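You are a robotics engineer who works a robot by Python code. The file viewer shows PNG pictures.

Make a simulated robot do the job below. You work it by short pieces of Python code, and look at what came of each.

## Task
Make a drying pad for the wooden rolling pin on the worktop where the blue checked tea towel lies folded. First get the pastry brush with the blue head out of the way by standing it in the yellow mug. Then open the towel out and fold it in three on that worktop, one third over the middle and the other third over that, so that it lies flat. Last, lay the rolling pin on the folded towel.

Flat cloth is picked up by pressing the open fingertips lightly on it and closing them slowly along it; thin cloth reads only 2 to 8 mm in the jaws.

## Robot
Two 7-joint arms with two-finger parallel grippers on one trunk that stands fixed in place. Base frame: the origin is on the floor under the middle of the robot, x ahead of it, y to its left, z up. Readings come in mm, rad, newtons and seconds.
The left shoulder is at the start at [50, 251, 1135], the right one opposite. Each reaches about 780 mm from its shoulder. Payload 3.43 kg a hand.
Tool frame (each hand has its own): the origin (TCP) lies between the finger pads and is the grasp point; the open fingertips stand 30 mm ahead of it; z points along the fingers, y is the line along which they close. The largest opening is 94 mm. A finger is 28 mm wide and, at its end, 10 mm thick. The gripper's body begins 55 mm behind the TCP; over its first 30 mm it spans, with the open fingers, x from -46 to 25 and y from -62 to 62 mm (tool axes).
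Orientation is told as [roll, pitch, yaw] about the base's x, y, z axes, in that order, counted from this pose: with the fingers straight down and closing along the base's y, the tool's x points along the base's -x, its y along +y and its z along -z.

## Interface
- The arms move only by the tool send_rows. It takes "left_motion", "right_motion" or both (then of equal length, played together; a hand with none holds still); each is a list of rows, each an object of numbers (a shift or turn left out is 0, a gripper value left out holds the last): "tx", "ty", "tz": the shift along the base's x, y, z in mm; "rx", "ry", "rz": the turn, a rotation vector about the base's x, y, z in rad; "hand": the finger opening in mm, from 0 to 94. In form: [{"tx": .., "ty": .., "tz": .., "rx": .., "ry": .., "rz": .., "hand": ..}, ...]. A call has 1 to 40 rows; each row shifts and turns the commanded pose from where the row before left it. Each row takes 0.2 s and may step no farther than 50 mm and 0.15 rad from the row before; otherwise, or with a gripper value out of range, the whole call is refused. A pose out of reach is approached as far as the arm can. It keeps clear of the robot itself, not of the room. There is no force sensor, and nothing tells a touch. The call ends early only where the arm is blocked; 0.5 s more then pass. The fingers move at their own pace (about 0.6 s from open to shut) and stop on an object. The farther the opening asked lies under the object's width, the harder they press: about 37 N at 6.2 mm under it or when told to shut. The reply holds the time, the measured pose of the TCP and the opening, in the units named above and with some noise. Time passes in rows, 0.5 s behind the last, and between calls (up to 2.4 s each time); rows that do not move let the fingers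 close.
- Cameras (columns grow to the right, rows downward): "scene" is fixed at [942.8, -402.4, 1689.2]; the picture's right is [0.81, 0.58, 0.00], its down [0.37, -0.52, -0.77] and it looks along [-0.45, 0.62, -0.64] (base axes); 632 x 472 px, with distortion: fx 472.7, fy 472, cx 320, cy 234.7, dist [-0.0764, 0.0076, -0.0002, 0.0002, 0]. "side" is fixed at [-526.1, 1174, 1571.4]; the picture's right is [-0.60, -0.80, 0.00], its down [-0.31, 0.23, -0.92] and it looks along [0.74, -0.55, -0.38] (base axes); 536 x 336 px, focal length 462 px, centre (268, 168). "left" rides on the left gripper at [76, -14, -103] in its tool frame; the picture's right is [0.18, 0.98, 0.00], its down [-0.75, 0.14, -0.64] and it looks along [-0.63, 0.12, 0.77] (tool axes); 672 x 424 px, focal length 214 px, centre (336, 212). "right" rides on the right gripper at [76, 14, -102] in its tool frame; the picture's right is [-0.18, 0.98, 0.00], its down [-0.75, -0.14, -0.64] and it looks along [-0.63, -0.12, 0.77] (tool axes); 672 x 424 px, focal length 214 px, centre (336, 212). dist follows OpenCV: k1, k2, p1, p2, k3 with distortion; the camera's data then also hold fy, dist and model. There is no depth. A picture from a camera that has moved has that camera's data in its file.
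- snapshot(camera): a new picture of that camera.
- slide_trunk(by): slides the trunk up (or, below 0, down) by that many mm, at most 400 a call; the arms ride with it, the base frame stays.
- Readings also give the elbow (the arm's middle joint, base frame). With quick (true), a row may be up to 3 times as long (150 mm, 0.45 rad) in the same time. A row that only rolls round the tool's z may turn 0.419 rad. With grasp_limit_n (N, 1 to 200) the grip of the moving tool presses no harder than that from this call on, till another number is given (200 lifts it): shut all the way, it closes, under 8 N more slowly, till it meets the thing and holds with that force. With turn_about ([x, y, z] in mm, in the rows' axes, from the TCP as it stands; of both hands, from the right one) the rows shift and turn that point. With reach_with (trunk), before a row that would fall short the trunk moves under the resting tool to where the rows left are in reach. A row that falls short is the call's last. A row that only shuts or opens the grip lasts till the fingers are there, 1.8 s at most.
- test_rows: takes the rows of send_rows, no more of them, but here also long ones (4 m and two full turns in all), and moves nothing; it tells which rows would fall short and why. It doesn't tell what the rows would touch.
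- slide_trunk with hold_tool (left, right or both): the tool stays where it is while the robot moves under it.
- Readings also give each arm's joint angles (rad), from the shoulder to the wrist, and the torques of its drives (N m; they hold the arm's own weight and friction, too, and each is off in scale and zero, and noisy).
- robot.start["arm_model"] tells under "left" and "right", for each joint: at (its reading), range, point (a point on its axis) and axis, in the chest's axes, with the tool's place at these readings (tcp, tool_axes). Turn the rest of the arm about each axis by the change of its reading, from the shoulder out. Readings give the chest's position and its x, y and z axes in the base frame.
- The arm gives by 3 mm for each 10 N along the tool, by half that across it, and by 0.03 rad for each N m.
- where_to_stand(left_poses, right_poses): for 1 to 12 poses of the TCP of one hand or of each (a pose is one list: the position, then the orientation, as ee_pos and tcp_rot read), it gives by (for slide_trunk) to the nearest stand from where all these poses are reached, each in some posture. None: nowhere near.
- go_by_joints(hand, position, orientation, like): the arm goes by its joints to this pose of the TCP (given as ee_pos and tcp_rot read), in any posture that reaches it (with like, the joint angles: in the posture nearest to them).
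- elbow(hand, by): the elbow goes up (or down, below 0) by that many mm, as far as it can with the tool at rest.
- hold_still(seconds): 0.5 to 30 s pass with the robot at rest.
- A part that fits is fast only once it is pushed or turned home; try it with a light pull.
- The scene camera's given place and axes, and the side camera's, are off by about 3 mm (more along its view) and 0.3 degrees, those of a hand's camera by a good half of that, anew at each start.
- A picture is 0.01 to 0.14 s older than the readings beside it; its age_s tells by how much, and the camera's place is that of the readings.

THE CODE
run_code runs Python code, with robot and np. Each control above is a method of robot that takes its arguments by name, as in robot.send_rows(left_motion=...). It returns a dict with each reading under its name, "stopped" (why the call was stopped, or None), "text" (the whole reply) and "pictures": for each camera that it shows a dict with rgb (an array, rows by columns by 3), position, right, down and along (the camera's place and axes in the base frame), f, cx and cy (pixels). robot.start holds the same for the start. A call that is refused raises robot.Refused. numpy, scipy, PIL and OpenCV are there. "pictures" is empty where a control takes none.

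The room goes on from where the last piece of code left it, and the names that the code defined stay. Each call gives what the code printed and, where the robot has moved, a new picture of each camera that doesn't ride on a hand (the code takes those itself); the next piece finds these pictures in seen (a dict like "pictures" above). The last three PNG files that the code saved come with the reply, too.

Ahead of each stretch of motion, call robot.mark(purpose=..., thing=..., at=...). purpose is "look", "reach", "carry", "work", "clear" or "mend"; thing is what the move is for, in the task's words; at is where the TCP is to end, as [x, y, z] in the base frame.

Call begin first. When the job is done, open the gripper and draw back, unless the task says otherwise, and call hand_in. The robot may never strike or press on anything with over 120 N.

Request:
begin()

```text
The code runs in /workdir/runs/start0.
time_s: 0.0
left_ee_pos: [343.3, 441.5, 1217.0]
left_tcp_rot: [0.001, -0.002, 0.003]
left_finger_gap: 94.1
left_joint angles: [-0.019, 2.211, 0.361, 1.566, 2.238, -1.841, 0.216]
left_joint torques: [5.22, 11.24, 3.95, -4.32, 0.08, 0.12, 0.11]
left_elbow: [70.5, 485.2, 1317.6]
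right_ee_pos: [275.0, 50.0, 1316.9]
right_tcp_rot: [0.001, -0.001, -0.003]
right_finger_gap: 93.8
right_joint angles: [2.517, -0.108, -1.431, 1.025, -0.707, 1.997, -1.737]
right_joint torques: [7.62, 5.33, 3.38, -3.24, 0.06, -0.02, -0.02]
right_elbow: [218.5, -198.9, 1373.3]
trunk travel left (down, up): [-350.0, 82.0]
chest position: [-0.3, -0.8, 1135.2]
chest axes: [[1.0, -0.0002, 0.0], [0.0002, 1.0, 0.0], [0.0, 0.0, 1.0]]
at 0 s; pictures: scene, side
```

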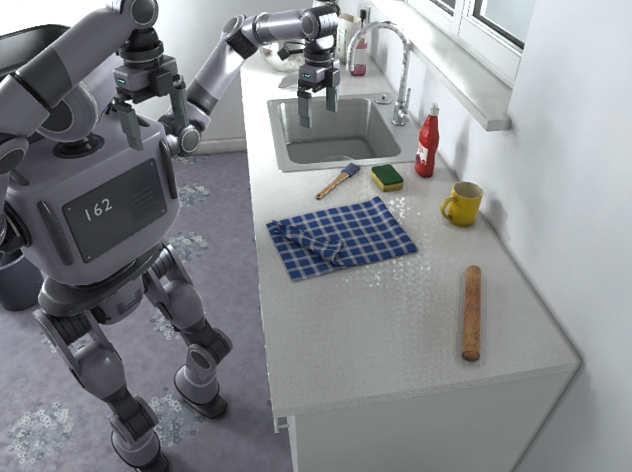

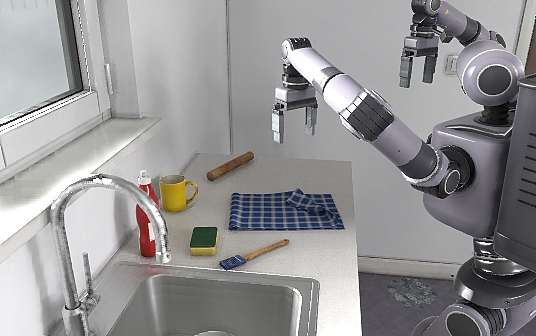

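```python
import numpy as np, cv2, json
from PIL import Image
print(robot.start.keys())
for k,v in robot.start.items():
    if k not in('pictures','text'): print(k, v)
for k,p in robot.start['pictures'].items():
    print(k,{a:b for a,b in p.items() if a!='rgb'})
S={}
for c in ['scene','side','left','right']:
    r=robot.snapshot(camera=c)
    S[c]=r['pictures'][c]
    print(c,{a:b for a,b in S[c].items() if a!='rgb'})
def crop(p,box,s,name):
    im=p['rgb'] if isinstance(p,dict) else p
    x0,y0,x1,y1=box
    c=cv2.resize(np.ascontiguousarray(im[y0:y1,x0:x1]),None,fx=s,fy=s,interpolation=cv2.INTER_CUBIC)
    Image.fromarray(c).save(name)
crop(S['scene'],(250,140,520,380),4,'a.png')
crop(S['side'],(140,135,370,285),5,'b.png')
Image.fromarray(np.vstack([S['left']['rgb'],S['right']['rgb']])).save('c.png')
```

```text
dict_keys(['stopped', 'text', 'time_s', 'left_ee_pos', 'left_tcp_rot', 'left_finger_gap', 'left_joint angles', 'left_joint torques', 'left_elbow', 'right_ee_pos', 'right_tcp_rot', 'right_finger_gap', 'right_joint angles', 'right_joint torques', 'right_elbow', 'trunk travel left (down, up)', 'chest position', 'chest axes', 'pictures', 'arm_model'])
stopped None
time_s 0.0
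left_ee_pos [343.3, 441.5, 1217.0]
left_tcp_rot [0.001, -0.002, 0.003]
left_finger_gap 94.1
left_joint angles [-0.019, 2.211, 0.361, 1.566, 2.238, -1.841, 0.216]
left_joint torques [5.22, 11.24, 3.95, -4.32, 0.08, 0.12, 0.11]
left_elbow [70.5, 485.2, 1317.6]
right_ee_pos [275.0, 50.0, 1316.9]
right_tcp_rot [0.001, -0.001, -0.003]
right_finger_gap 93.8
right_joint angles [2.517, -0.108, -1.431, 1.025, -0.707, 1.997, -1.737]
right_joint torques [7.62, 5.33, 3.38, -3.24, 0.06, -0.02, -0.02]
right_elbow [218.5, -198.9, 1373.3]
trunk travel left (down, up) [-350.0, 82.0]
chest position [-0.3, -0.8, 1135.2]
chest axes [[1.0, -0.0002, 0.0], [0.0002, 1.0, 0.0], [0.0, 0.0, 1.0]]
arm_model {'left': {'at': [-0.0192, 2.21133, 0.36076, 1.56486, 2.23769, -1.84167, 0.21712], 'range': [[-1.15192, 2.96706], [-0.40143, 2.56563], [-2.56563, 2.56563], [0.03491, 2.51327], [-2.86234, 2.86234], [-2.00713, 2.00713], [-3.00197, 3.00197]], 'point': [[50.0, 186.7, 0.0], [50.0, 251.1, 0.0], [51.0, 322.7, 53.4], [72.2, 485.5, 183.1], [159.1, 482.6, 219.8], [343.3, 442.2, 272.4], [343.4, 442.2, 217.4]], 'axis': [[0.0, -1.0, 0.0], [0.9998, 0.0, -0.0192], [-0.0115, -0.8017, -0.5976], [0.3386, 0.5592, -0.7567], [-0.9409, 0.2063, -0.2686], [-0.2141, -0.9768, -0.0003], [-0.0011, -0.0001, 1.0]], 'slides': [False, False, False, False, False, False, False], 'tcp': [343.5, 442.2, 82.4], 'tool_axes': [[-1.0, -0.0013, -0.0011], [-0.0013, 1.0, 0.0001], [0.0011, 0.0001, -1.0]]}, 'right': {'at': [2.51729, -0.10804, -1.43047, 1.02486, -0.70721, 1.99683, -1.73678], 'range': [[-1.15192, 2.96706], [-0.40143, 2.56563], [-2.56563, 2.56563], [0.03491, 2.51327], [-2.86234, 2.86234], [-2.00713, 2.00713], [-3.00197, 3.00197]], 'point': [[50.0, -186.7, 0.0], [50.0, -251.1, 0.0], [101.9, -241.5, 72.0], [219.4, -199.4, 240.0],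 [245.1, -125.1, 292.0], [274.8, 50.7, 373.2], [274.8, 50.8, 318.2]], 'axis': [[0.0, -1.0, 0.0], [0.8114, 0.0, -0.5845], [0.5811, 0.1078, 0.8067], [-0.7946, -0.1391, 0.591], [0.1514, 0.8973, 0.4147], [-0.986, 0.1665, -0.0003], [0.0006, 0.0016, -1.0]], 'slides': [False, False, False, False, False, False, False], 'tcp': [274.9, 51.0, 183.2], 'tool_axes': [[-1.0, 0.0012, -0.0006], [0.0012, 1.0, 0.0016], [0.0006, 0.0016, -1.0]]}}
scene {'position': array([ 942.8, -402.4, 1689.2]), 'right': array([0.8112, 0.5847, 0.    ]), 'down': array([ 0.3732, -0.5178, -0.7698]), 'along': array([-0.4501,  0.6245, -0.6382]), 'f': 472.7, 'cx': 320.0, 'cy': 234.7, 'fy': 472.0, 'dist': array([-0.0764,  0.0076, -0.0002,  0.0002,  0.    ]), 'model': 'radial', 'age_s': 0.116}
right {'position': array([ 198.3,   65. , 1422. ]), 'right': array([ 1.849e-01,  9.827e-01, -4.000e-04]), 'down': array([ 0.7532, -0.1415,  0.6424]), 'along': array([ 0.6313, -0.1191, -0.7664]), 'f': 214.3, 'cx': 336.0, 'cy': 212.0, 'age_s': 0.105}
left {'position': array([ 267.3,  428.6, 1318.1]), 'right': array([-0.185 ,  0.9827, -0.0017]), 'down': array([0.7517, 0.1425, 0.644 ]), 'along': array([ 0.6331,  0.1179, -0.765 ]), 'f': 214.3, 'cx': 336.0, 'cy': 212.0, 'age_s': 0.125}
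side {'position': array([-526.1, 1174. , 1571.4]), 'right': array([-0.5971, -0.8022,  0.    ]), 'down': array([-0.3064,  0.228 , -0.9242]), 'along': array([ 0.7414, -0.5518, -0.3819]), 'f': 461.6, 'cx': 268.0, 'cy': 168.0, 'age_s': 0.107}
scene {'position': array([ 942.8, -402.4, 1689.2]), 'right': array([0.8112, 0.5847, 0.    ]), 'down': array([ 0.3732, -0.5178, -0.7698]), 'along': array([-0.4501,  0.6245, -0.6382]), 'f': 472.7, 'cx': 320.0, 'cy': 234.7, 'fy': 472.0, 'dist': array([-0.0764,  0.0076, -0.0002,  0.0002,  0.    ]), 'model': 'radial', 'age_s': 0.116}
side {'position': array([-526.1, 1174. , 1571.4]), 'right': array([-0.5971, -0.8022,  0.    ]), 'down': array([-0.3064,  0.228 , -0.9242]), 'along': array([ 0.7414, -0.5518, -0.3819]), 'f': 461.6, 'cx': 268.0, 'cy': 168.0, 'age_s': 0.107}
left {'position': array([ 267.3,  428.6, 1318.1]), 'right': array([-0.185 ,  0.9827, -0.0017]), 'down': array([0.7517, 0.1425, 0.644 ]), 'along': array([ 0.6331,  0.1179, -0.765 ]), 'f': 214.3, 'cx': 336.0, 'cy': 212.0, 'age_s': 0.125}
right {'position': array([ 198.3,   65. , 1422. ]), 'right': array([ 1.849e-01,  9.827e-01, -4.000e-04]), 'down': array([ 0.7532, -0.1415,  0.6424]), 'along': array([ 0.6313, -0.1191, -0.7664]), 'f': 214.3, 'cx': 336.0, 'cy': 212.0, 'age_s': 0.105}
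at 0 s; pictures: a.png, b.png, c.png
```

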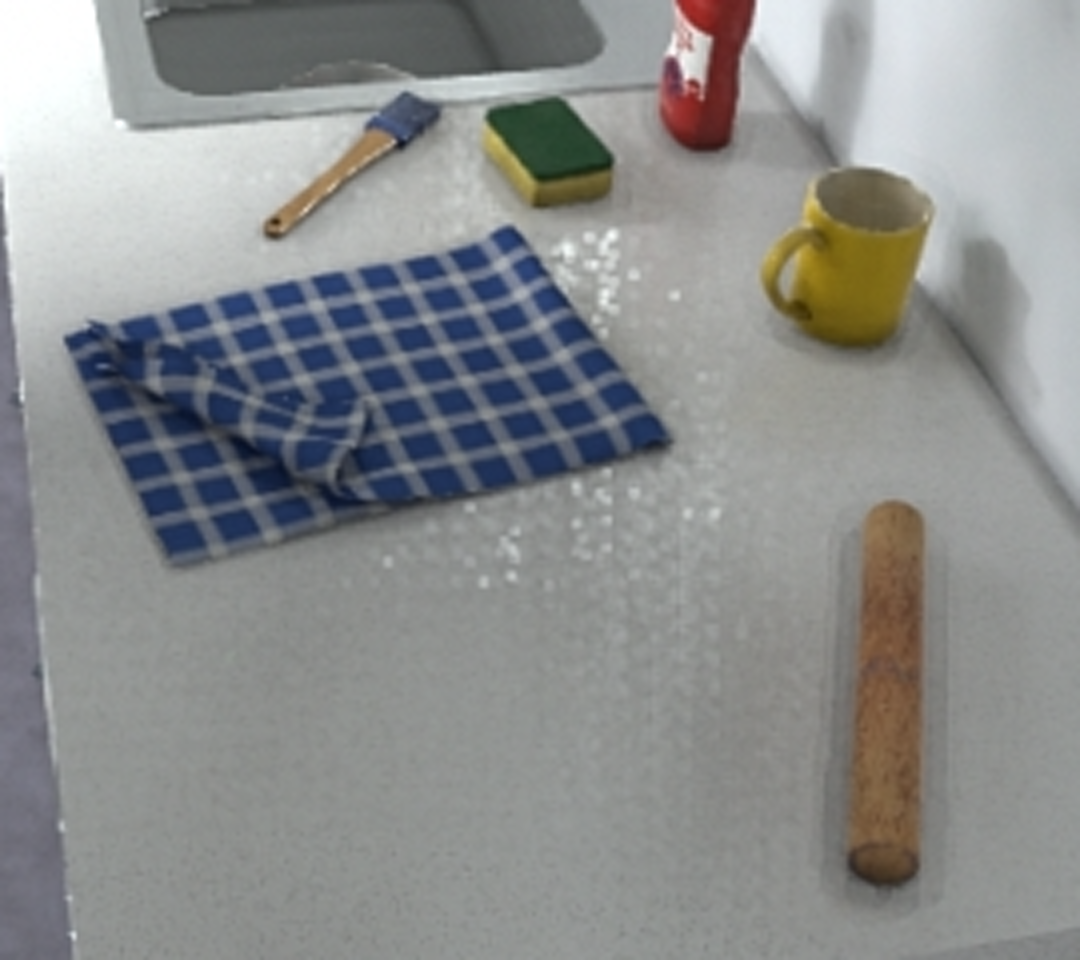

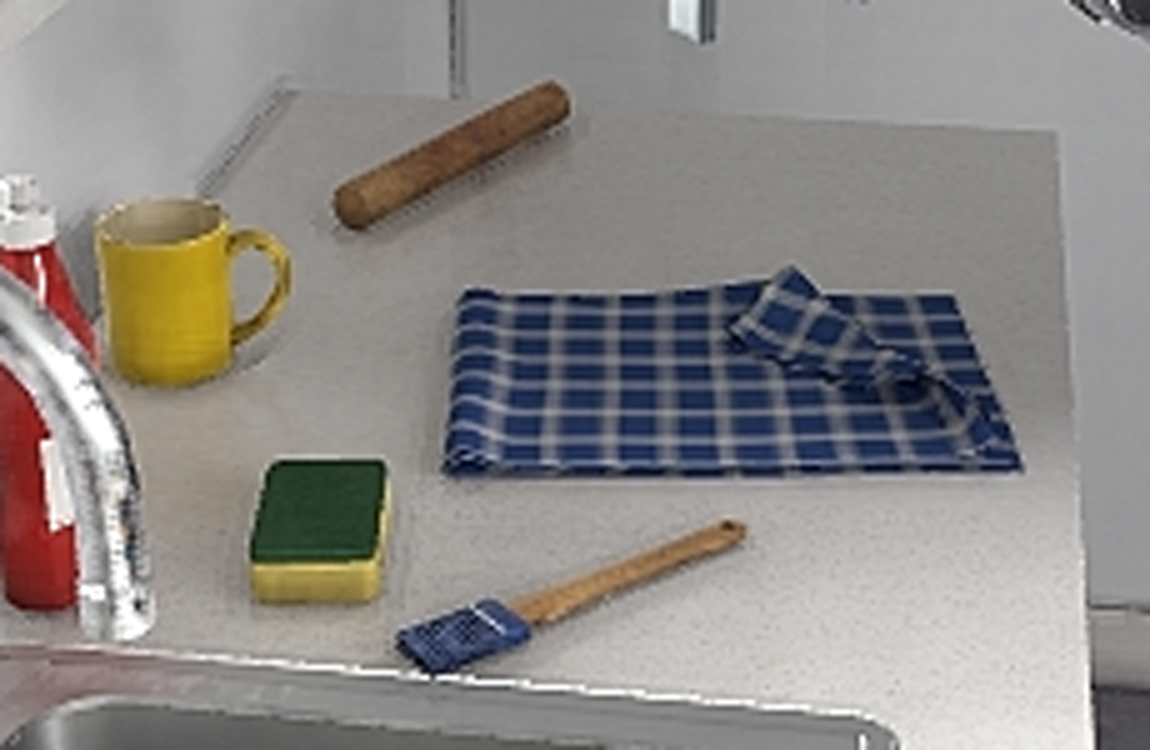

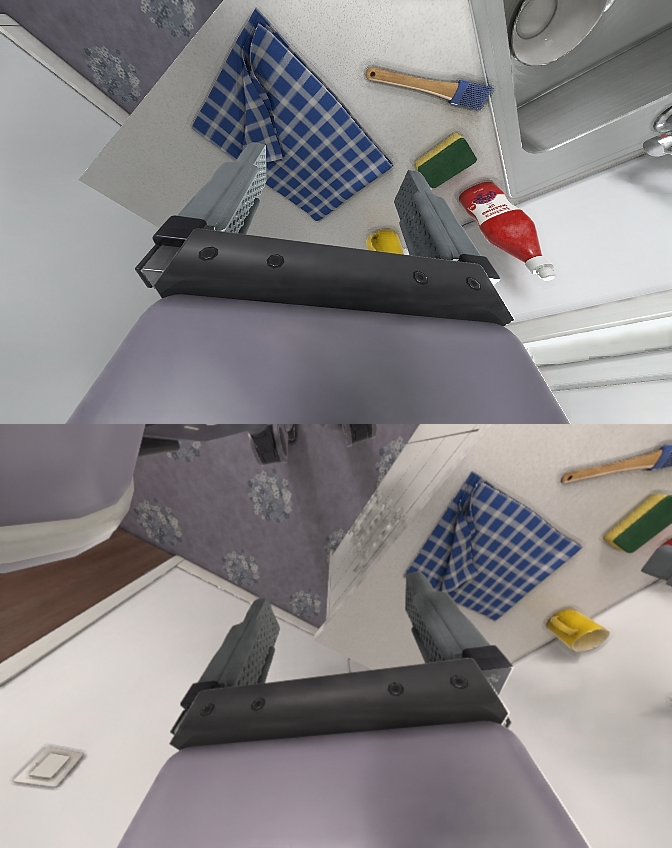

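```python
def ray(p,u,v):
    x=(u-p['cx'])/p['f']; y=(v-p['cy'])/p.get('fy',p['f'])
    if 'dist' in p:
        K=np.array([[p['f'],0,p['cx']],[0,p['fy'],p['cy']],[0,0,1]])
        q=cv2.undistortPoints(np.array([[[u,v]]],float),K,np.array(p['dist'])).ravel(); x,y=q
    d=p['right']*x+p['down']*y+p['along']
    return np.array(p['position'],float),d/np.linalg.norm(d)
def onz(p,u,v,z):
    o,d=ray(p,u,v); return o+d*(z-o[2])/d[2]
def proj(p,P):
    P=np.atleast_2d(np.array(P,float))-p['position']
    x=P@p['right']/(P@p['along']); y=P@p['down']/(P@p['along'])
    if 'dist' in p:
        k1,k2,p1,p2,k3=p['dist']; r2=x*x+y*y; g=1+k1*r2+k2*r2*r2+k3*r2**3
        x,y=x*g+2*p1*x*y+p2*(r2+2*x*x), y*g+p1*(r2+2*y*y)+2*p2*x*y
    return np.stack([x*p['f']+p['cx'],y*p.get('fy',p['f'])+p['cy']],-1)
def tri(obs):
    A=np.zeros((3,3));b=np.zeros(3);R=[]
    for p,u,v in obs:
        o,d=ray(p,u,v);M=np.eye(3)-np.outer(d,d);A+=M;b+=M@o;R.append((o,M))
    X=np.linalg.solve(A,b)
    return X.round(1),[round(float(np.linalg.norm(M@(X-o))),1) for o,M in R]
def cp(x,y,box,s): return (box[0]+(x+.5)/s-.5, box[1]+(y+.5)/s-.5)
A=lambda x,y:(S['scene'],*cp(x,y,(250,140),4))
B=lambda x,y:(S['side'],*cp(x,y,(140,135),5))
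print('corner near-right',tri([A(168,565),B(955,294)]))
print('corner near-left',tri([A(66,338),B(1024,470)]))
print('corner far-left',tri([A(513,228),B(447,466)]))
print('corner far-right',tri([A(671,441),B(462,294)]))
print('brush hole',tri([A(273,226),B(733,529)]))
print('mug rim',tri([A(871,199),B(163,222)]))
print('pin near end',tri([A(893,522),B(353,204)]))
print('pin far end',tri([A(884,862),B(556,100)]))
crop(S['left'],(170,0,520,250),3,'a.png')
crop(S['right'],(380,0,672,250),4,'b.png')
```

```text
corner near-right (array([445.4, 186.8, 914.7]), [6.3, 6.3])
corner near-left (array([258.1, 313.3, 912.9]), [5.7, 5.7])
corner far-left (array([438.7, 585.3, 923.3]), [5.5, 5.5])
corner far-right (array([630.8, 452.6, 917.3]), [6.1, 6.1])
brush hole (array([297.7, 492.7, 918.8]), [6.2, 6.2])
mug rim (array([ 664.2,  643.3, 1007. ]), [4.6, 4.6])
pin near end (array([774.3, 450.6, 930.3]), [6.2, 6.2])
pin far end (array([862.4, 218.9, 929.6]), [4.9, 4.9])
at 0 s; pictures: a.png, b.png
```

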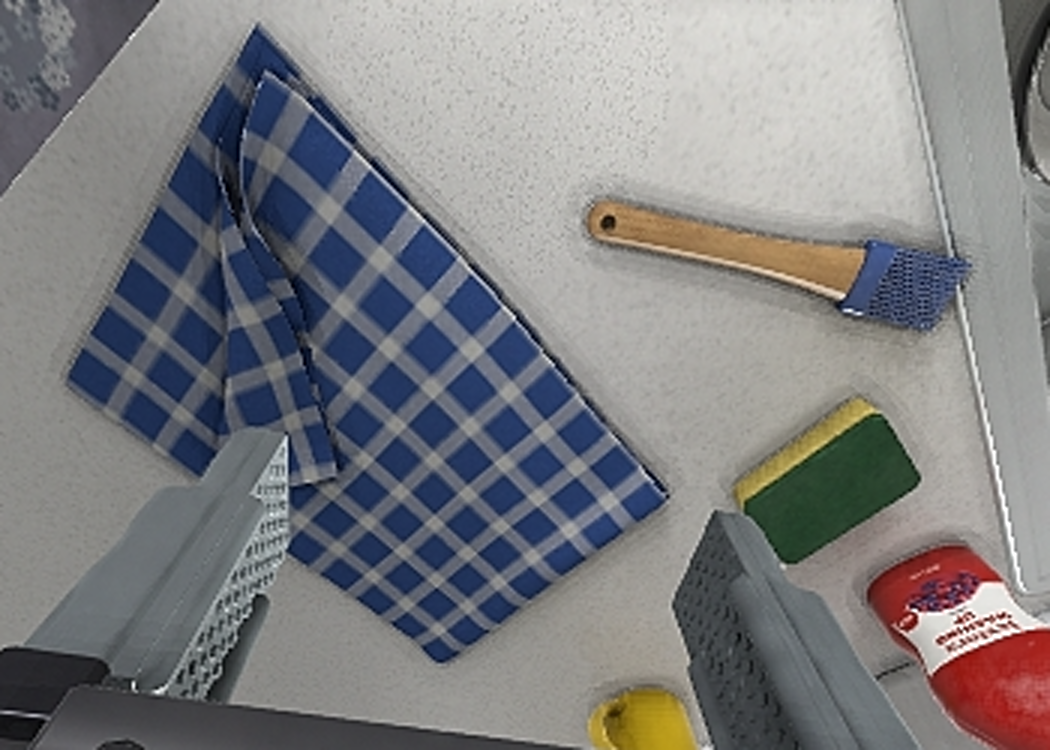

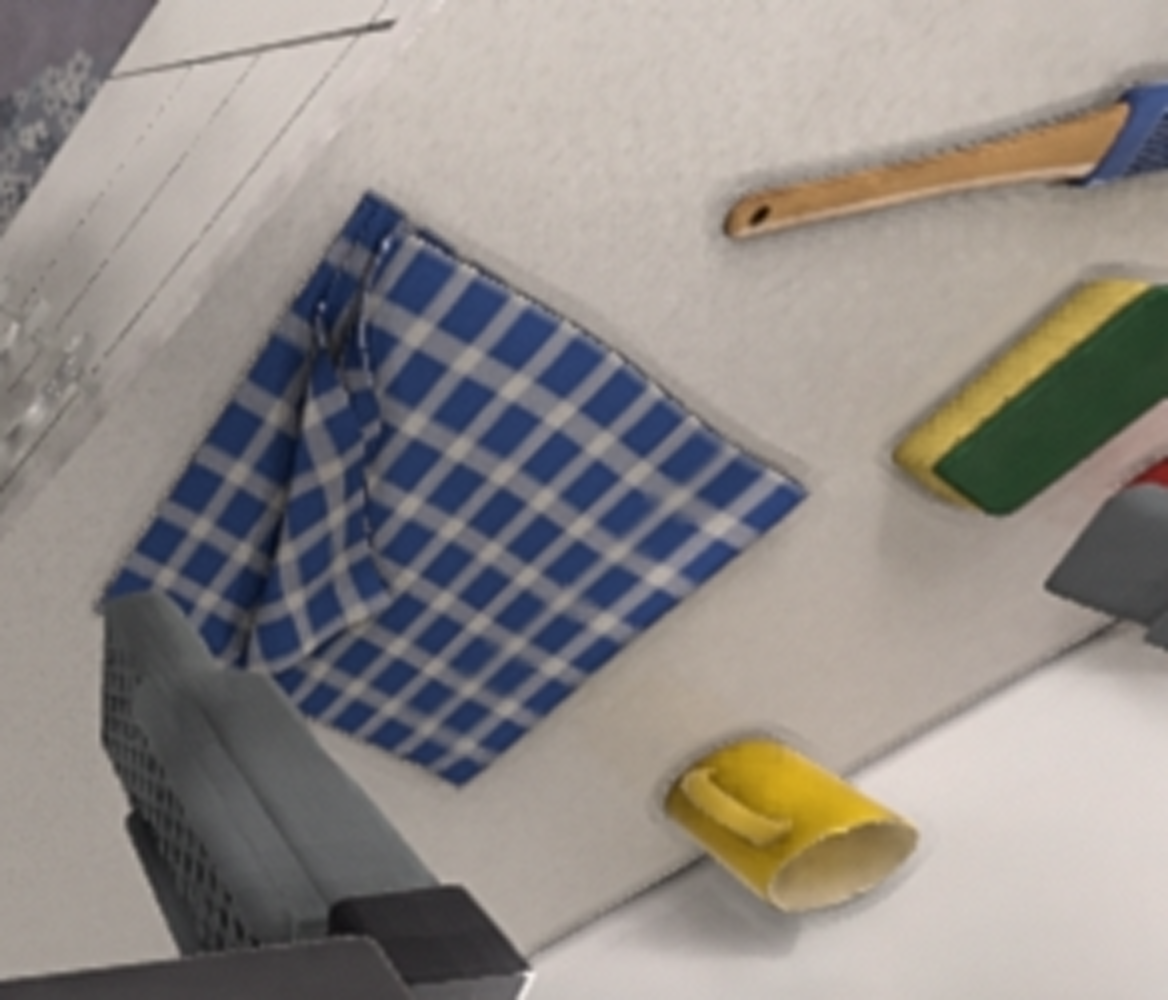

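```python
from scipy.optimize import least_squares
from scipy.spatial.transform import Rotation as Ro
L=lambda x,y:(S['left'],*cp(x,y,(170,0),3))
R_=lambda x,y:(S['right'],*cp(x,y,(380,0),4))
pts={
'nr':dict(scene=A(168,565),side=B(955,294),left=L(66,383),right=R_(100,604)),
'nl':dict(scene=A(66,338),side=B(1024,470),left=L(257,24),right=R_(367,191)),
'fl':dict(scene=A(513,228),side=B(447,466),left=L(668,494),right=R_(808,490)),
'fr':dict(scene=A(671,441),side=B(462,294),left=L(441,663),right=R_(461,786)),
'hole':dict(scene=A(273,226),side=B(733,529),left=L(608,222),right=R_(760,214)),
'mug':dict(scene=A(871,199),side=B(163,222),right=R_(846,866)),
'flapc':dict(scene=A(368,398),side=B(728,331),left=L(337,474),right=R_(394,598)),
'tlc':dict(left=L(266,72),right=R_(400,228)),
'cc':dict(scene=(S['scene'],272,415),side=B(1057,131),left=(S['left'],79,179)),
'pin1':dict(scene=A(893,522),side=B(353,204)),
'pin2':dict(scene=A(884,862),side=B(556,100)),
}
for k,v in pts.items():
    print(k,tri(list(v.values())), tri([v[c] for c in ('left','right')]) if 'left' in v and 'right' in v else '')
crop(S['scene'],(240,340,632,472),3,'a.png')
crop(S['left'],(40,100,240,260),5,'b.png')
```

```text
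nr (array([447.8, 188.6, 915.6]), [9.4, 3.3, 3.1, 3.6]) (array([450.5, 190.8, 915.2]), [0.8, 0.8])
nl (array([262.4, 312.2, 912.8]), [8.4, 3.8, 2.4, 4.4]) (array([265.2, 313.4, 910. ]), [2.0, 2.0])
fl (array([446.5, 579. , 923.9]), [9.2, 6.9, 2.0, 5.3]) (array([450.8, 578.8, 922.3]), [1.6, 1.6])
fr (array([634.6, 448.6, 918.7]), [7.3, 6.7, 1.1, 3.5]) (array([637.2, 447.7, 918.4]), [1.4, 1.4])
hole (array([304. , 491.1, 919.9]), [10.2, 4.2, 3.5, 5.0]) (array([308.1, 493.6, 918.2]), [1.4, 1.4])
mug (array([ 668.2,  639.9, 1008. ]), [6.3, 4.9, 4.2]) 
flapc (array([469. , 359.8, 932.2]), [7.6, 5.9, 1.5, 2.4]) (array([471.3, 359.5, 931.9]), [0.4, 0.4])
tlc (array([280.4, 322. , 929.1]), [1.6, 1.6]) (array([280.4, 322. , 929.1]), [1.6, 1.6])
cc (array([622.2, -92.7, 906.1]), [7.2, 6.4, 2.4]) 
pin1 (array([774.3, 450.6, 930.3]), [6.2, 6.2]) 
pin2 (array([862.4, 218.9, 929.6]), [4.9, 4.9])
at 0 s; pictures: a.png, b.png
```

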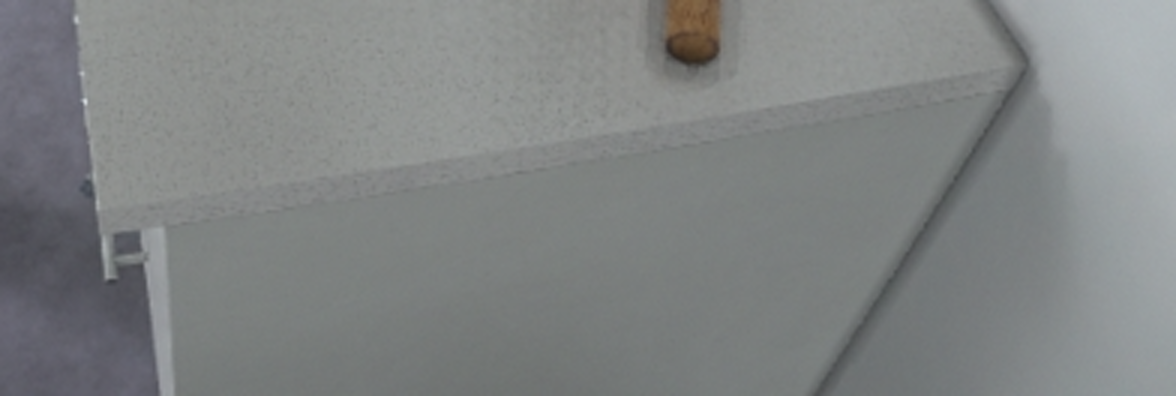

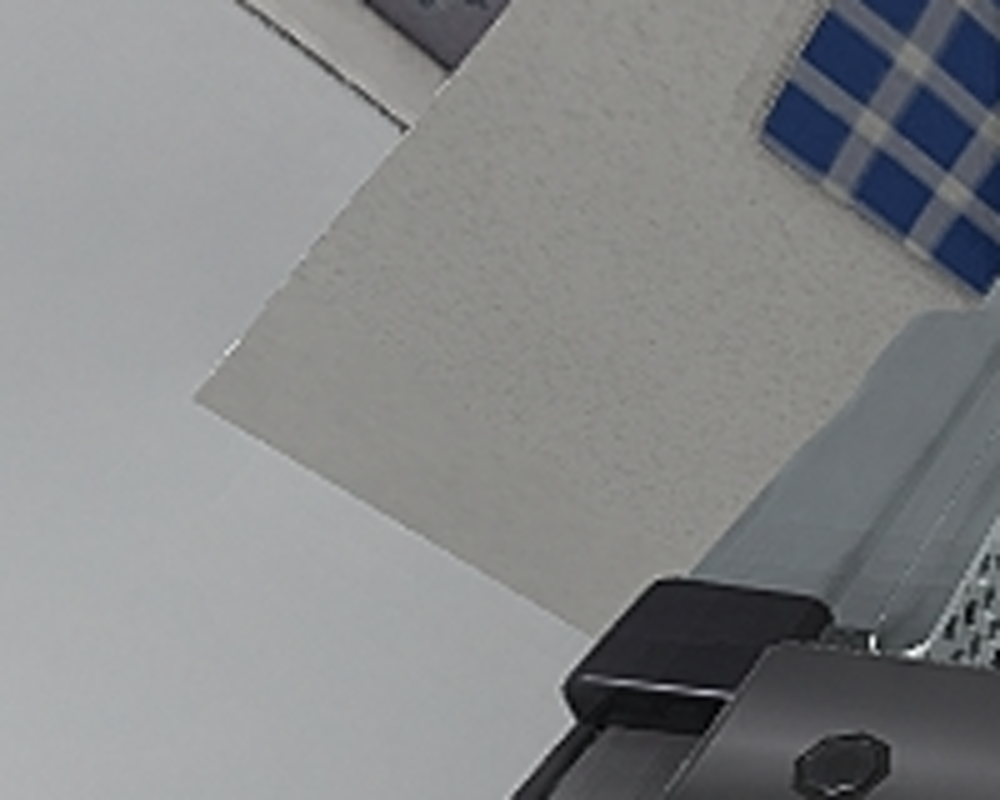

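```python
crop(S['scene'],(280,50,360,140),10,'a.png')
crop(S['side'],(260,85,330,150),12,'b.png')
crop(S['scene'],(105,70,205,160),10,'c.png')
for h in ['left','right']:
    P=np.array(robot.start[h+'_ee_pos'])
    for sy in(-1,1):
        Q=P+[0,sy*52,-30]
        print(h,sy,proj(S['scene'],Q),proj(S['side'],Q))
```

```text
left -1 [[309.89647429 127.57096414]] [[309.55286964 134.07074952]]
left 1 [[335.350903   111.75708865]] [[278.59315396 141.78224499]]
right -1 [[142.34397607 149.98274247]] [[426.83596078  82.39152259]]
right 1 [[187.62031446 127.17709429]] [[404.12115772  87.05310612]]
at 0 s; pictures: a.png, b.png, c.png
```

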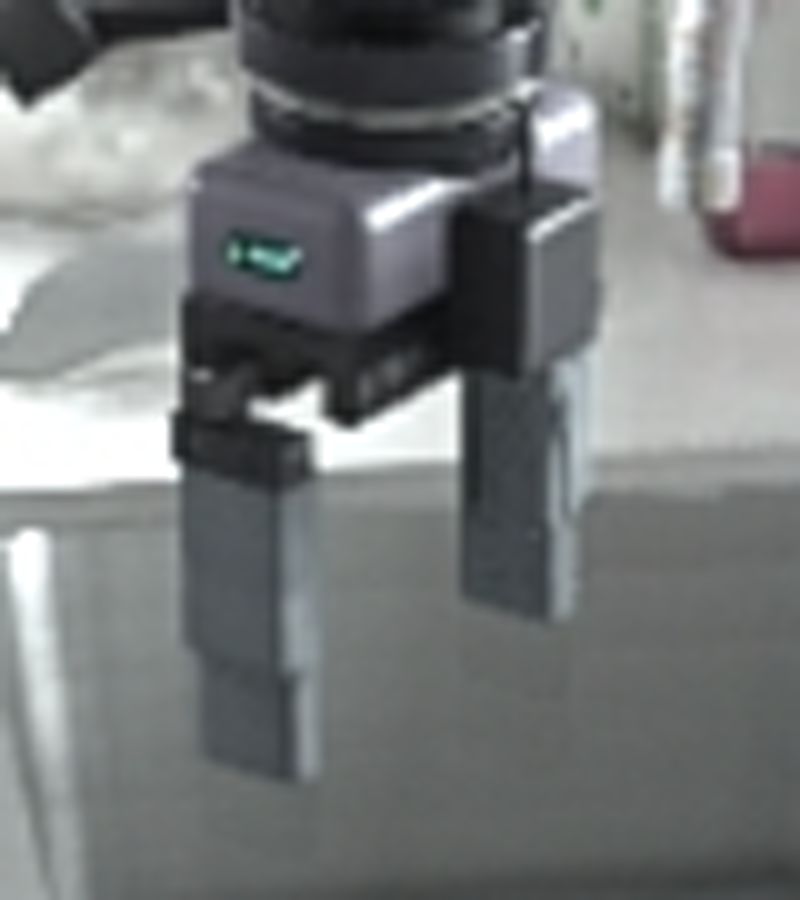

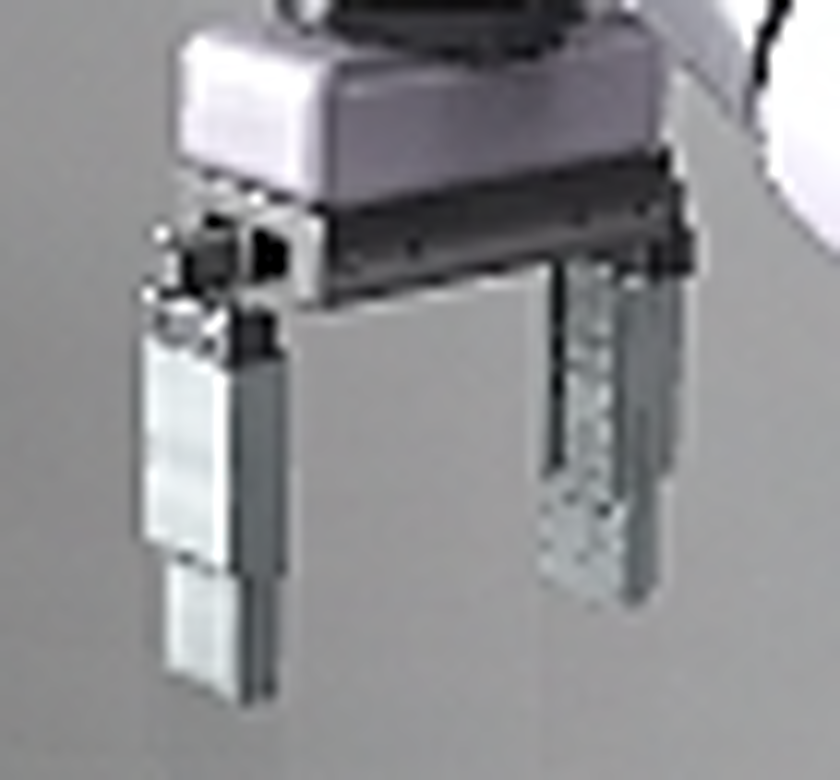

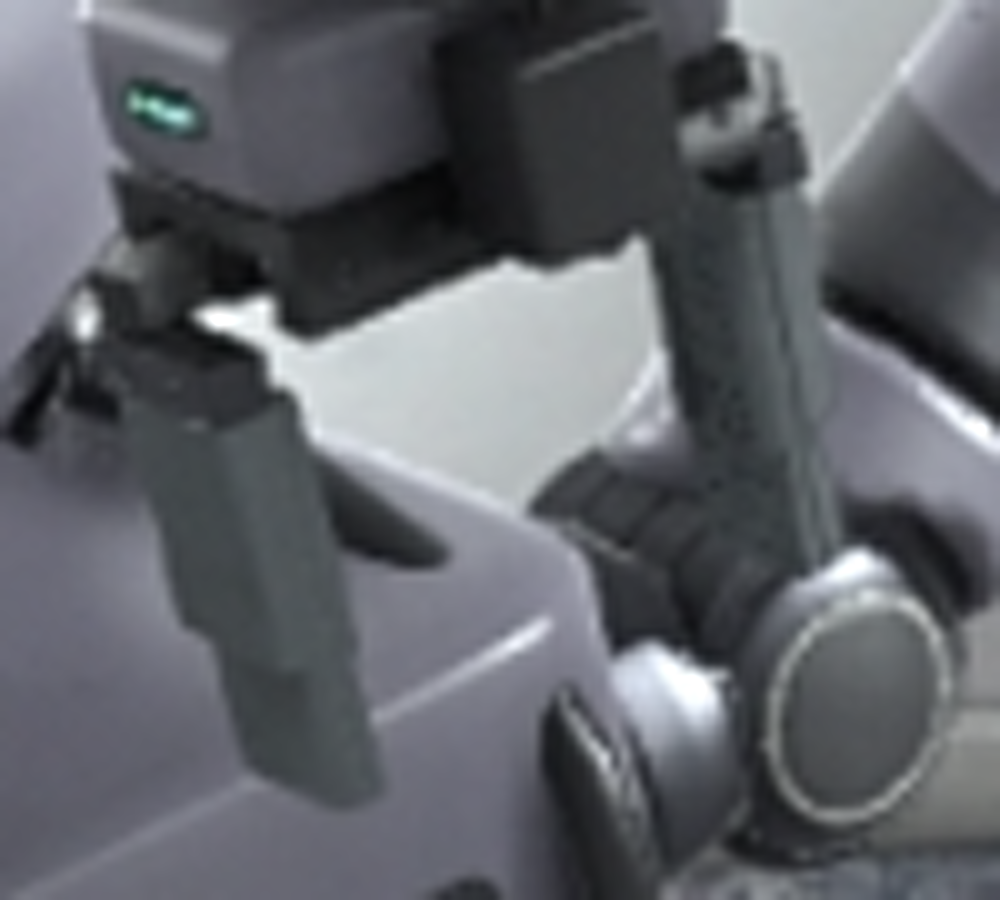

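```python
pts['cc']=dict(scene=(S['scene'],*cp(100,209,(240,340),3)),side=B(1057,131),left=(S['left'],*cp(193,398,(40,100),5)))
known=[('scene',np.array([343.3,441.5-52,1187]),305.65,125.95),('scene',np.array([343.3,441.5+52,1187]),331.6,110.0),('scene',np.array([275,50-52,1286.9]),136.05,147.45),
('side',np.array([343.3,441.5+52,1187]),277.96,141.4),('side',np.array([343.3,441.5-52,1187]),309.4,133.5)]
cams=['scene','side','left','right']
def adj(p,x,c):
    q=dict(p); M=np.stack([p['right'],p['down'],p['along']],1)
    M2=M@Ro.from_rotvec(x[3:6]).as_matrix()
    q['position']=p['position']+M@x[:3]; q['right'],q['down'],q['along']=M2.T
    if c!='scene': q['cx']=p['cx']-.5;q['cy']=p['cy']-.5
    return q
names=list(pts)
X0=np.concatenate([np.zeros(24)]+[tri(list(pts[n].values()))[0] for n in names])
def res(x):
    C={c:adj(S[c],x[6*i:6*i+6],c) for i,c in enumerate(cams)}; r=[]
    for i,c in enumerate(cams):
        s=1 if i<2 else .6
        r+=list(x[6*i:6*i+3]/np.array([3,3,5])/s)+list(x[6*i+3:6*i+6]/(0.0052*s))
    for j,n in enumerate(names):
        P=x[24+3*j:27+3*j]
        for c,(p,u,v) in pts[n].items(): r+=list((proj(C[c],P)[0]-[u,v])/(0.6 if n not in('pin1','pin2','fr','fl','flapc') else 1.2))
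    for c,P,u,v in known: r+=list((proj(C[c],P)[0]-[u,v])/0.6)
    z=lambda n:x[24+3*names.index(n)+2]
    r+=[(z('nr')-z('nl'))/1,(z('nr')-z('cc')-2)/1.5]
    return np.array(r)
sol=least_squares(res,X0); x=sol.x
print(sol.cost,len(sol.fun))
CX={c:x[6*i:6*i+6] for i,c in enumerate(cams)}
for c in cams: print(c,CX[c][:3].round(1),np.degrees(CX[c][3:]).round(2))
for j,n in enumerate(names): print(n,x[24+3*j:27+3*j].round(1))
def snap(c):
    return adj(robot.snapshot(camera=c)['pictures'][c],CX[c],c)
C={c:adj(S[c],CX[c],c) for c in cams}
```

```text
11.702553518305368 108
scene [1.9 0.6 4. ] [-0.11  0.47 -0.16]
side [-0.2 -0.6  2.8] [-0.01 -0.01  0.1 ]
left [-0.6 -0.8  1.2] [ 0.04  0.11 -0.12]
right [-0.9 -1.2 -1.9] [ 0.15 -0.1  -0.07]
nr [451.2 190.3 910.9]
nl [264.3 313.8 910.2]
fl [450.1 581.1 920.4]
fr [638.4 450.4 915.8]
hole [306.7 493.9 916.7]
mug [ 672.6  641.6 1005.9]
flapc [472.1 361.3 929.2]
tlc [279.5 322.4 927.8]
cc [620.9 -84.4 908.9]
pin1 [781.1 449.2 929.2]
pin2 [867.7 218.7 928.9]
at 0 s; pictures: none, as the robot has not moved
```

```python
ZT=909.
def ortho(p,z,xr,yr,s=1.2,grid=50,fr=None):
    # picture: up = +x, left = +y ; fr=(origin,angle) for a turned frame
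    xs=np.arange(xr[1],xr[0],-1/s); ys=np.arange(yr[1],yr[0],-1/s)
    X,Y=np.meshgrid(xs,ys,indexing='ij')
    if fr is not None:
        o,a=fr; X,Y=o[0]+np.cos(a)*X-np.sin(a)*Y,o[1]+np.sin(a)*X+np.cos(a)*Y
    P=np.stack([X.ravel(),Y.ravel(),np.full(X.size,z)],1)
    uv=proj(p,P); uv[((P-p['position'])@p['along'])<1]=-100
    uv=uv.astype(np.float32).reshape(*X.shape,2)
    im=cv2.remap(np.ascontiguousarray(p['rgb']),uv[...,0],uv[...,1],cv2.INTER_CUBIC)
    ov=im.copy()
    if grid:
        for g in range(int(np.ceil(xr[0]/grid))*grid,int(xr[1])+1,grid):
            r=int(round((xr[1]-g)*s)); cv2.line(ov,(0,r),(im.shape[1],r),(255,0,0),1); cv2.putText(im,str(g),(2,r-2),0,.4,(255,255,0),1);cv2.putText(ov,str(g),(2,r-2),0,.4,(255,255,0),1)
        for g in range(int(np.ceil(yr[0]/grid))*grid,int(yr[1])+1,grid):
            c=int(round((yr[1]-g)*s)); cv2.line(ov,(c,0),(c,im.shape[0]),(255,0,0),1); cv2.putText(im,str(g),(c+2,12),0,.4,(255,255,0),1);cv2.putText(ov,str(g),(c+2,12),0,.4,(255,255,0),1)
    return cv2.addWeighted(im,.7,ov,.3,0)
def save(im,n): Image.fromarray(im).save(n)
save(ortho(C['scene'],ZT+3,(0,1150),(-150,950),.9),'a.png')
save(ortho(C['left'],ZT+3,(100,750),(100,800),1.4),'b.png')
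```

```text
at 0 s; pictures: a.png, b.png
```

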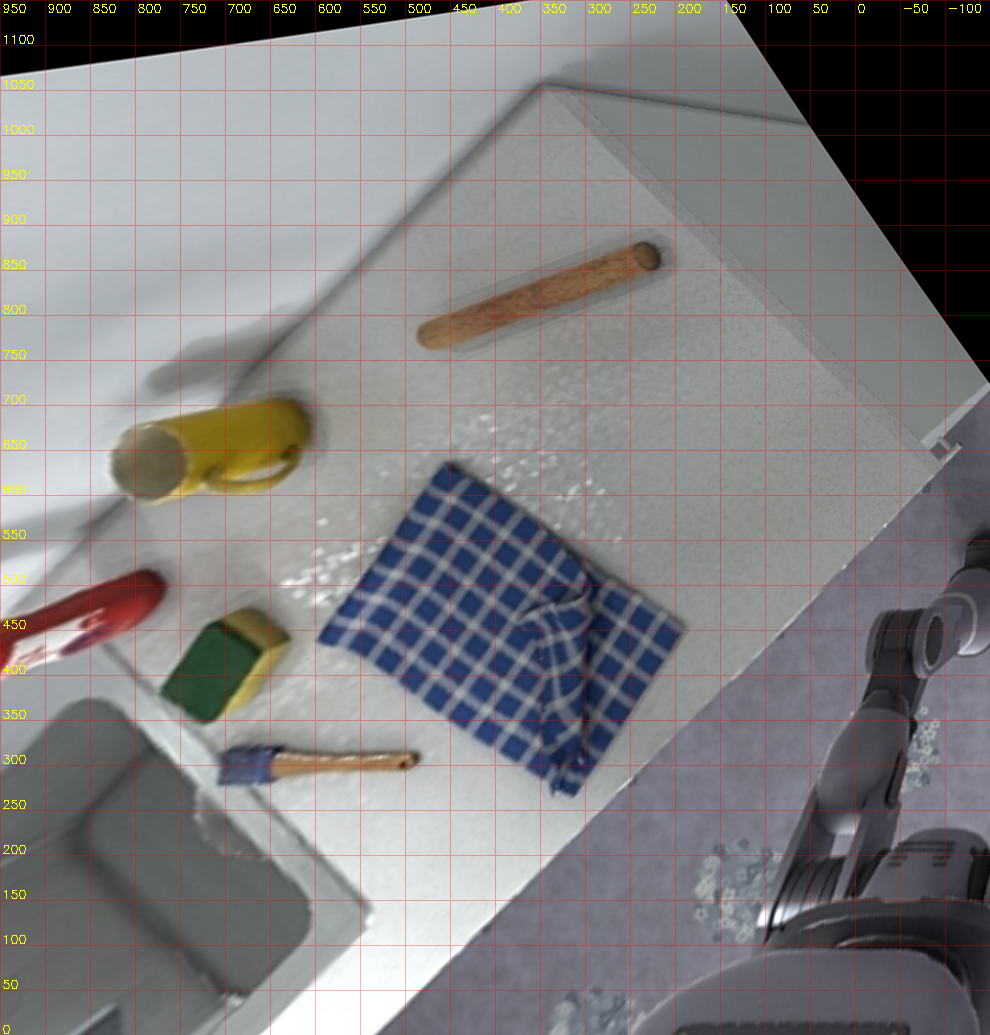

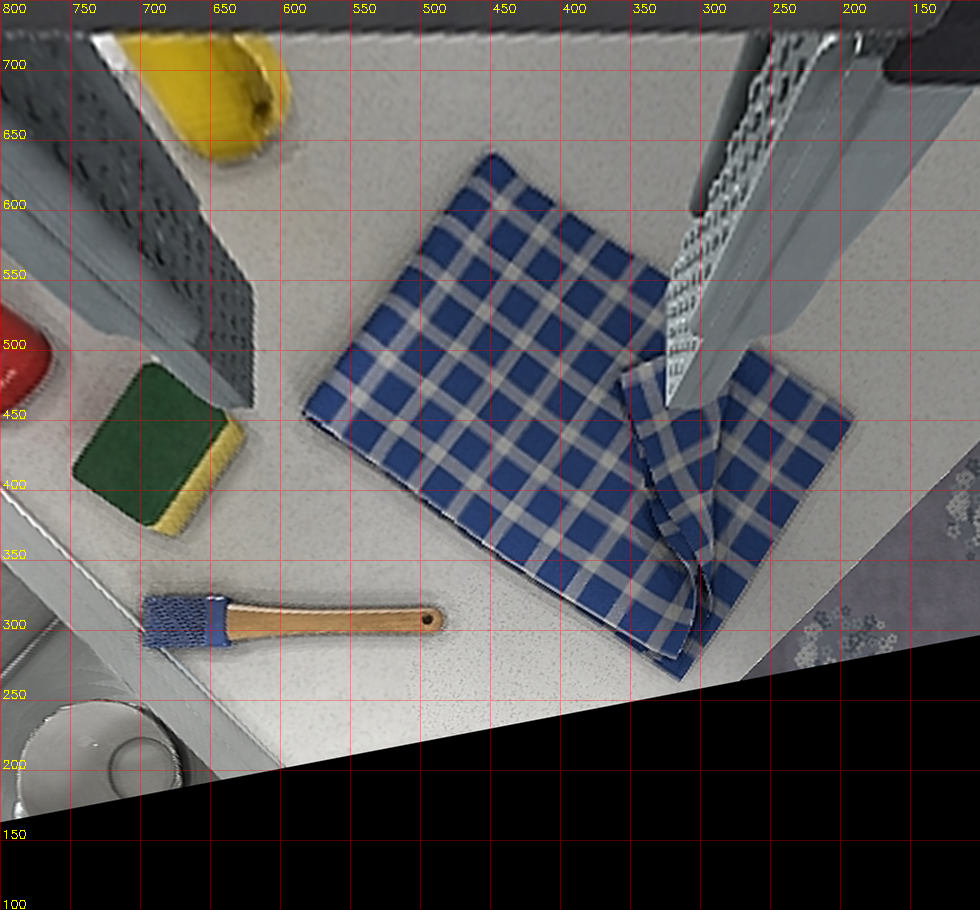

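```python
R0=np.diag([-1.,1,-1])
def rpy2R(rpy): return Ro.from_euler('xyz',rpy).as_matrix()@R0
def R2rpy(R): return Ro.from_matrix(R@R0.T).as_euler('xyz')
def Rzy(z,y):
    z=np.array(z,float);z/=np.linalg.norm(z);y=np.array(y,float);y=y-z*(y@z);y/=np.linalg.norm(y);return np.stack([np.cross(y,z),y,z],1)
def appr(az,tilt):
    a,t=np.radians(az),np.radians(tilt);return np.array([np.cos(a)*np.sin(t),np.sin(a)*np.sin(t),-np.cos(t)])
r=robot.where_to_stand(left_poses=[[824,334,935,0,0,0]]);print(r)
for tilt in (0,30,45,60,70,80):
    out=[]
    for d in (560,580,600,640,680,700,720,740,760,780,800):
        az=10
        P=[50+d*np.cos(np.radians(az)),251+d*np.sin(np.radians(az)),945]
        R=Rzy(appr(az,tilt),[-np.sin(np.radians(az)),np.cos(np.radians(az)),0])
        r=robot.where_to_stand(left_poses=[P+list(R2rpy(R))])
        out.append((d,r.get('by')))
    print(tilt,out)
```

```text
{'stopped': None, 'text': 'by: None', 'by': None, 'pictures': {}}
0 [(560, None), (580, None), (600, None), (640, None), (680, None), (700, None), (720, None), (740, None), (760, None), (780, None), (800, None)]
30 [(560, 0.0), (580, 0.0), (600, 0.0), (640, 0.0), (680, None), (700, None), (720, None), (740, None), (760, None), (780, None), (800, None)]
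45 [(560, 0.0), (580, 0.0), (600, 0.0), (640, 0.0), (680, 0.0), (700, None), (720, None), (740, None), (760, None), (780, None), (800, None)]
60 [(560, 0.0), (580, 0.0), (600, 0.0), (640, -100.0), (680, -100.0), (700, -100.0), (720, -100.0), (740, None), (760, None), (780, None), (800, None)]
70 [(560, 0.0), (580, 0.0), (600, 0.0), (640, -100.0), (680, -100.0), (700, -100.0), (720, -100.0), (740, None), (760, None), (780, None), (800, None)]
80 [(560, 0.0), (580, 0.0), (600, 0.0), (640, -100.0), (680, -100.0), (700, -100.0), (720, -100.0), (740, -100.0), (760, None), (780, None), (800, None)]
at 0 s; pictures: scene, side
```

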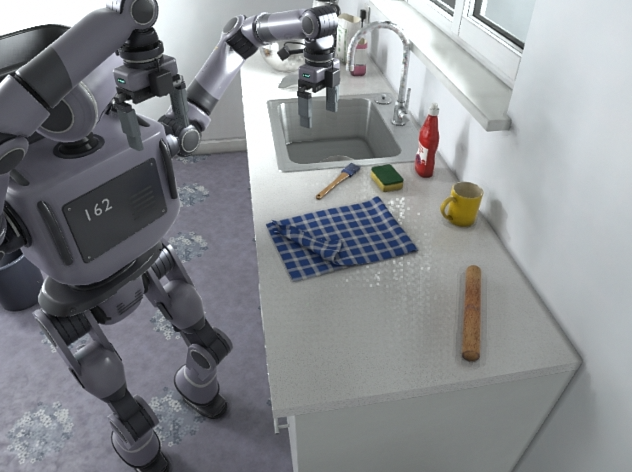

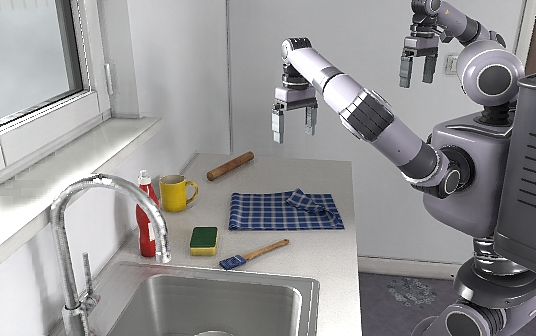

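```python
AM=robot.start['arm_model']
def fk(h,q,chest=(0,0,1135.2),allp=False):
    m=AM[h];R=np.eye(3);t=np.zeros(3);P=[];AX=[]
    for i in range(7):
        p=np.array(m['point'][i]);a=np.array(m['axis'][i]);a=a/np.linalg.norm(a)
        P.append(R@p+t+chest);AX.append(R@a)
        Ri=Ro.from_rotvec(a*(q[i]-m['at'][i])).as_matrix()
        t=R@(p-Ri@p)+t;R=R@Ri
    pos=R@np.array(m['tcp'])+t+chest;Rt=R@np.array(m['tool_axes']).T
    return (pos,Rt,np.array(P),np.array(AX)) if allp else (pos,Rt)
for h in ('left','right'):
    print(fk(h,robot.start[h+'_joint angles']))
    for e in (0.035,.1,.2,.3,.4,.5,.7,1):
        pos,Rt,P,AX=fk(h,[0,0,0,e,0,0,0],allp=True)
        print(e,np.linalg.norm(P[5]-P[1]).round(1),np.linalg.norm(pos-P[1]).round(1))
    pos,Rt,P,AX=fk(h,[0,0,0,0,0,0,0],allp=True);print(P.round(1),AX.round(2),pos,Rt.round(2))
r=robot.test_rows(left_motion=[dict(tx=480,ty=-100,tz=-250,ry=-1.2)]);print(r['text'])
r=robot.test_rows(left_motion=[dict(tx=280,ty=-190,tz=-270)]);print(r['text'])
```

```text
(array([ 343.5043038 ,  441.90929155, 1217.46210076]), array([[-9.99999998e-01,  9.03141996e-04,  1.44528471e-03],
       [ 9.02626103e-04,  1.00000040e+00, -2.83296966e-04],
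       [-1.44541111e-03, -2.80561916e-04, -9.99999525e-01]]))
0.035 586.2 776.2
0.1 586.9 776.7
0.2 586.7 775.9
0.3 585.0 773.3
0.4 581.9 768.9
0.5 577.3 762.7
0.7 563.8 744.8
1 533.1 705.1
[[  50.   186.7 1135.2]
 [  50.   251.1 1135.2]
 [  50.   251.1 1045.9]
 [  69.9  251.1  837.6]
 [  49.9  251.1  745.4]
 [  49.9  251.1  549.6]
 [  49.9  251.1  494.6]] [[ 0. -1.  0.]
 [ 1.  0. -0.]
 [-0. -0.  1.]
 [ 0. -1. -0.]
 [-0. -0.  1.]
 [ 0. -1. -0.]
 [-0. -0.  1.]] [ 49.89158842 251.09890908 359.60589883] [[-1. -0.  0.]
 [-0.  1.  0.]
 [-0.  0. -1.]]
(array([ 275.01801872,   50.92153549, 1318.23753547]), array([[-1.00000009e+00,  1.26167633e-03,  1.70165675e-04],
       [ 1.26089949e-03,  1.00000062e+00,  1.07728467e-03],
       [-1.70727195e-04,  1.07677910e-03, -1.00000087e+00]]))
0.035 586.3 776.2
0.1 586.9 776.7
0.2 586.7 776.0
0.3 585.0 773.4
0.4 581.9 768.9
0.5 577.3 762.7
0.7 563.8 744.9
1 533.1 705.1
[[  50.  -186.7 1135.2]
 [  50.  -251.1 1135.2]
 [  50.  -251.1 1045.9]
 [  69.9 -251.2  837.6]
 [  50.  -251.2  745.5]
 [  50.1 -251.1  549.6]
 [  50.  -251.2  494.6]] [[ 0. -1.  0.]
 [-1.  0. -0.]
 [ 0. -0. -1.]
 [-0. -1.  0.]
 [ 0.  0. -1.]
 [-0. -1. -0.]
 [-0.  0. -1.]] [  50.05494173 -251.1743046   359.55569072] [[-1. -0. -0.]
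 [-0.  1.  0.]
 [ 0.  0. -1.]]
left hand would fall short: row 1 (row 1: joint 1, 2 at its end (1 is at the shoulder); short by 124.0 mm and 0.262 rad; no clear posture reaches the last pose from here; with reach_with the robot looks for a place from which the rows are in reach)
left hand would fall short: row 1 (row 1: joint 1, 2 at its end (1 is at the shoulder); short by 98.0 mm and 0.0 rad; another posture of the arm reaches the last pose; with reach_with the robot looks for a place from which the rows are in reach)
at 0 s; pictures: scene, side
```

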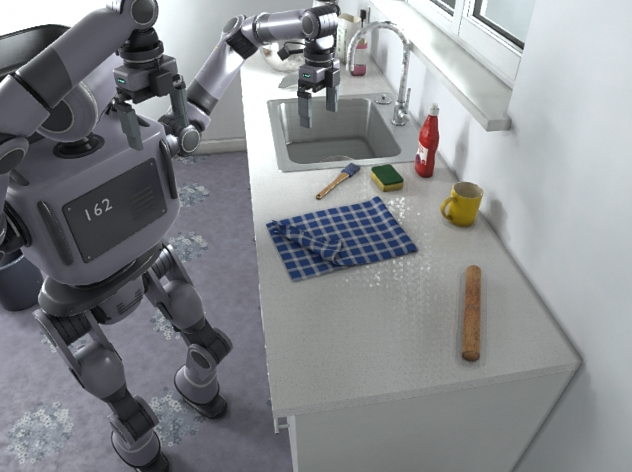

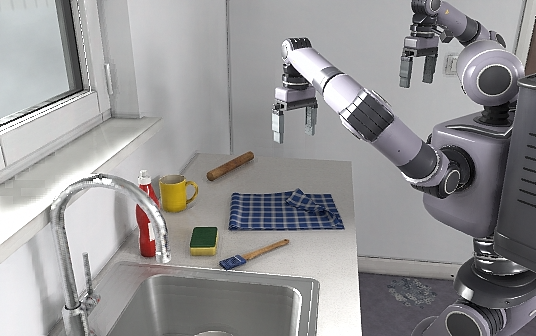

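```python
def snapavg(c,n=6):
    ps=[snap(c) for i in range(n)]
    q=dict(ps[-1]); q['rgb']=np.mean([p['rgb'].astype(float) for p in ps],0).round().astype(np.uint8)
    for k in('position','right','down','along'): q[k]=np.mean([p[k] for p in ps],0)
    return q
def crop(p,box,s,name,gam=1.):
    im=p['rgb'] if isinstance(p,dict) else p
    x0,y0,x1,y1=box
    c=cv2.resize(np.ascontiguousarray(im[y0:y1,x0:x1]),None,fx=s,fy=s,interpolation=cv2.INTER_LANCZOS4)
    c=(255*(c/255.)**gam).astype(np.uint8)
    if name: Image.fromarray(c).save(name)
    return c
C0={c:snapavg(c,8) for c in cams}
crop(C0['left'],(185,0,325,175),7,'a.png',.7)
crop(C0['scene'],(260,190,425,290),8,'b.png',.7)
crop(C0['side'],(222,180,352,240),10,'c.png',.7)
```

```text
at 0 s; pictures: a.png, b.png, c.png
```

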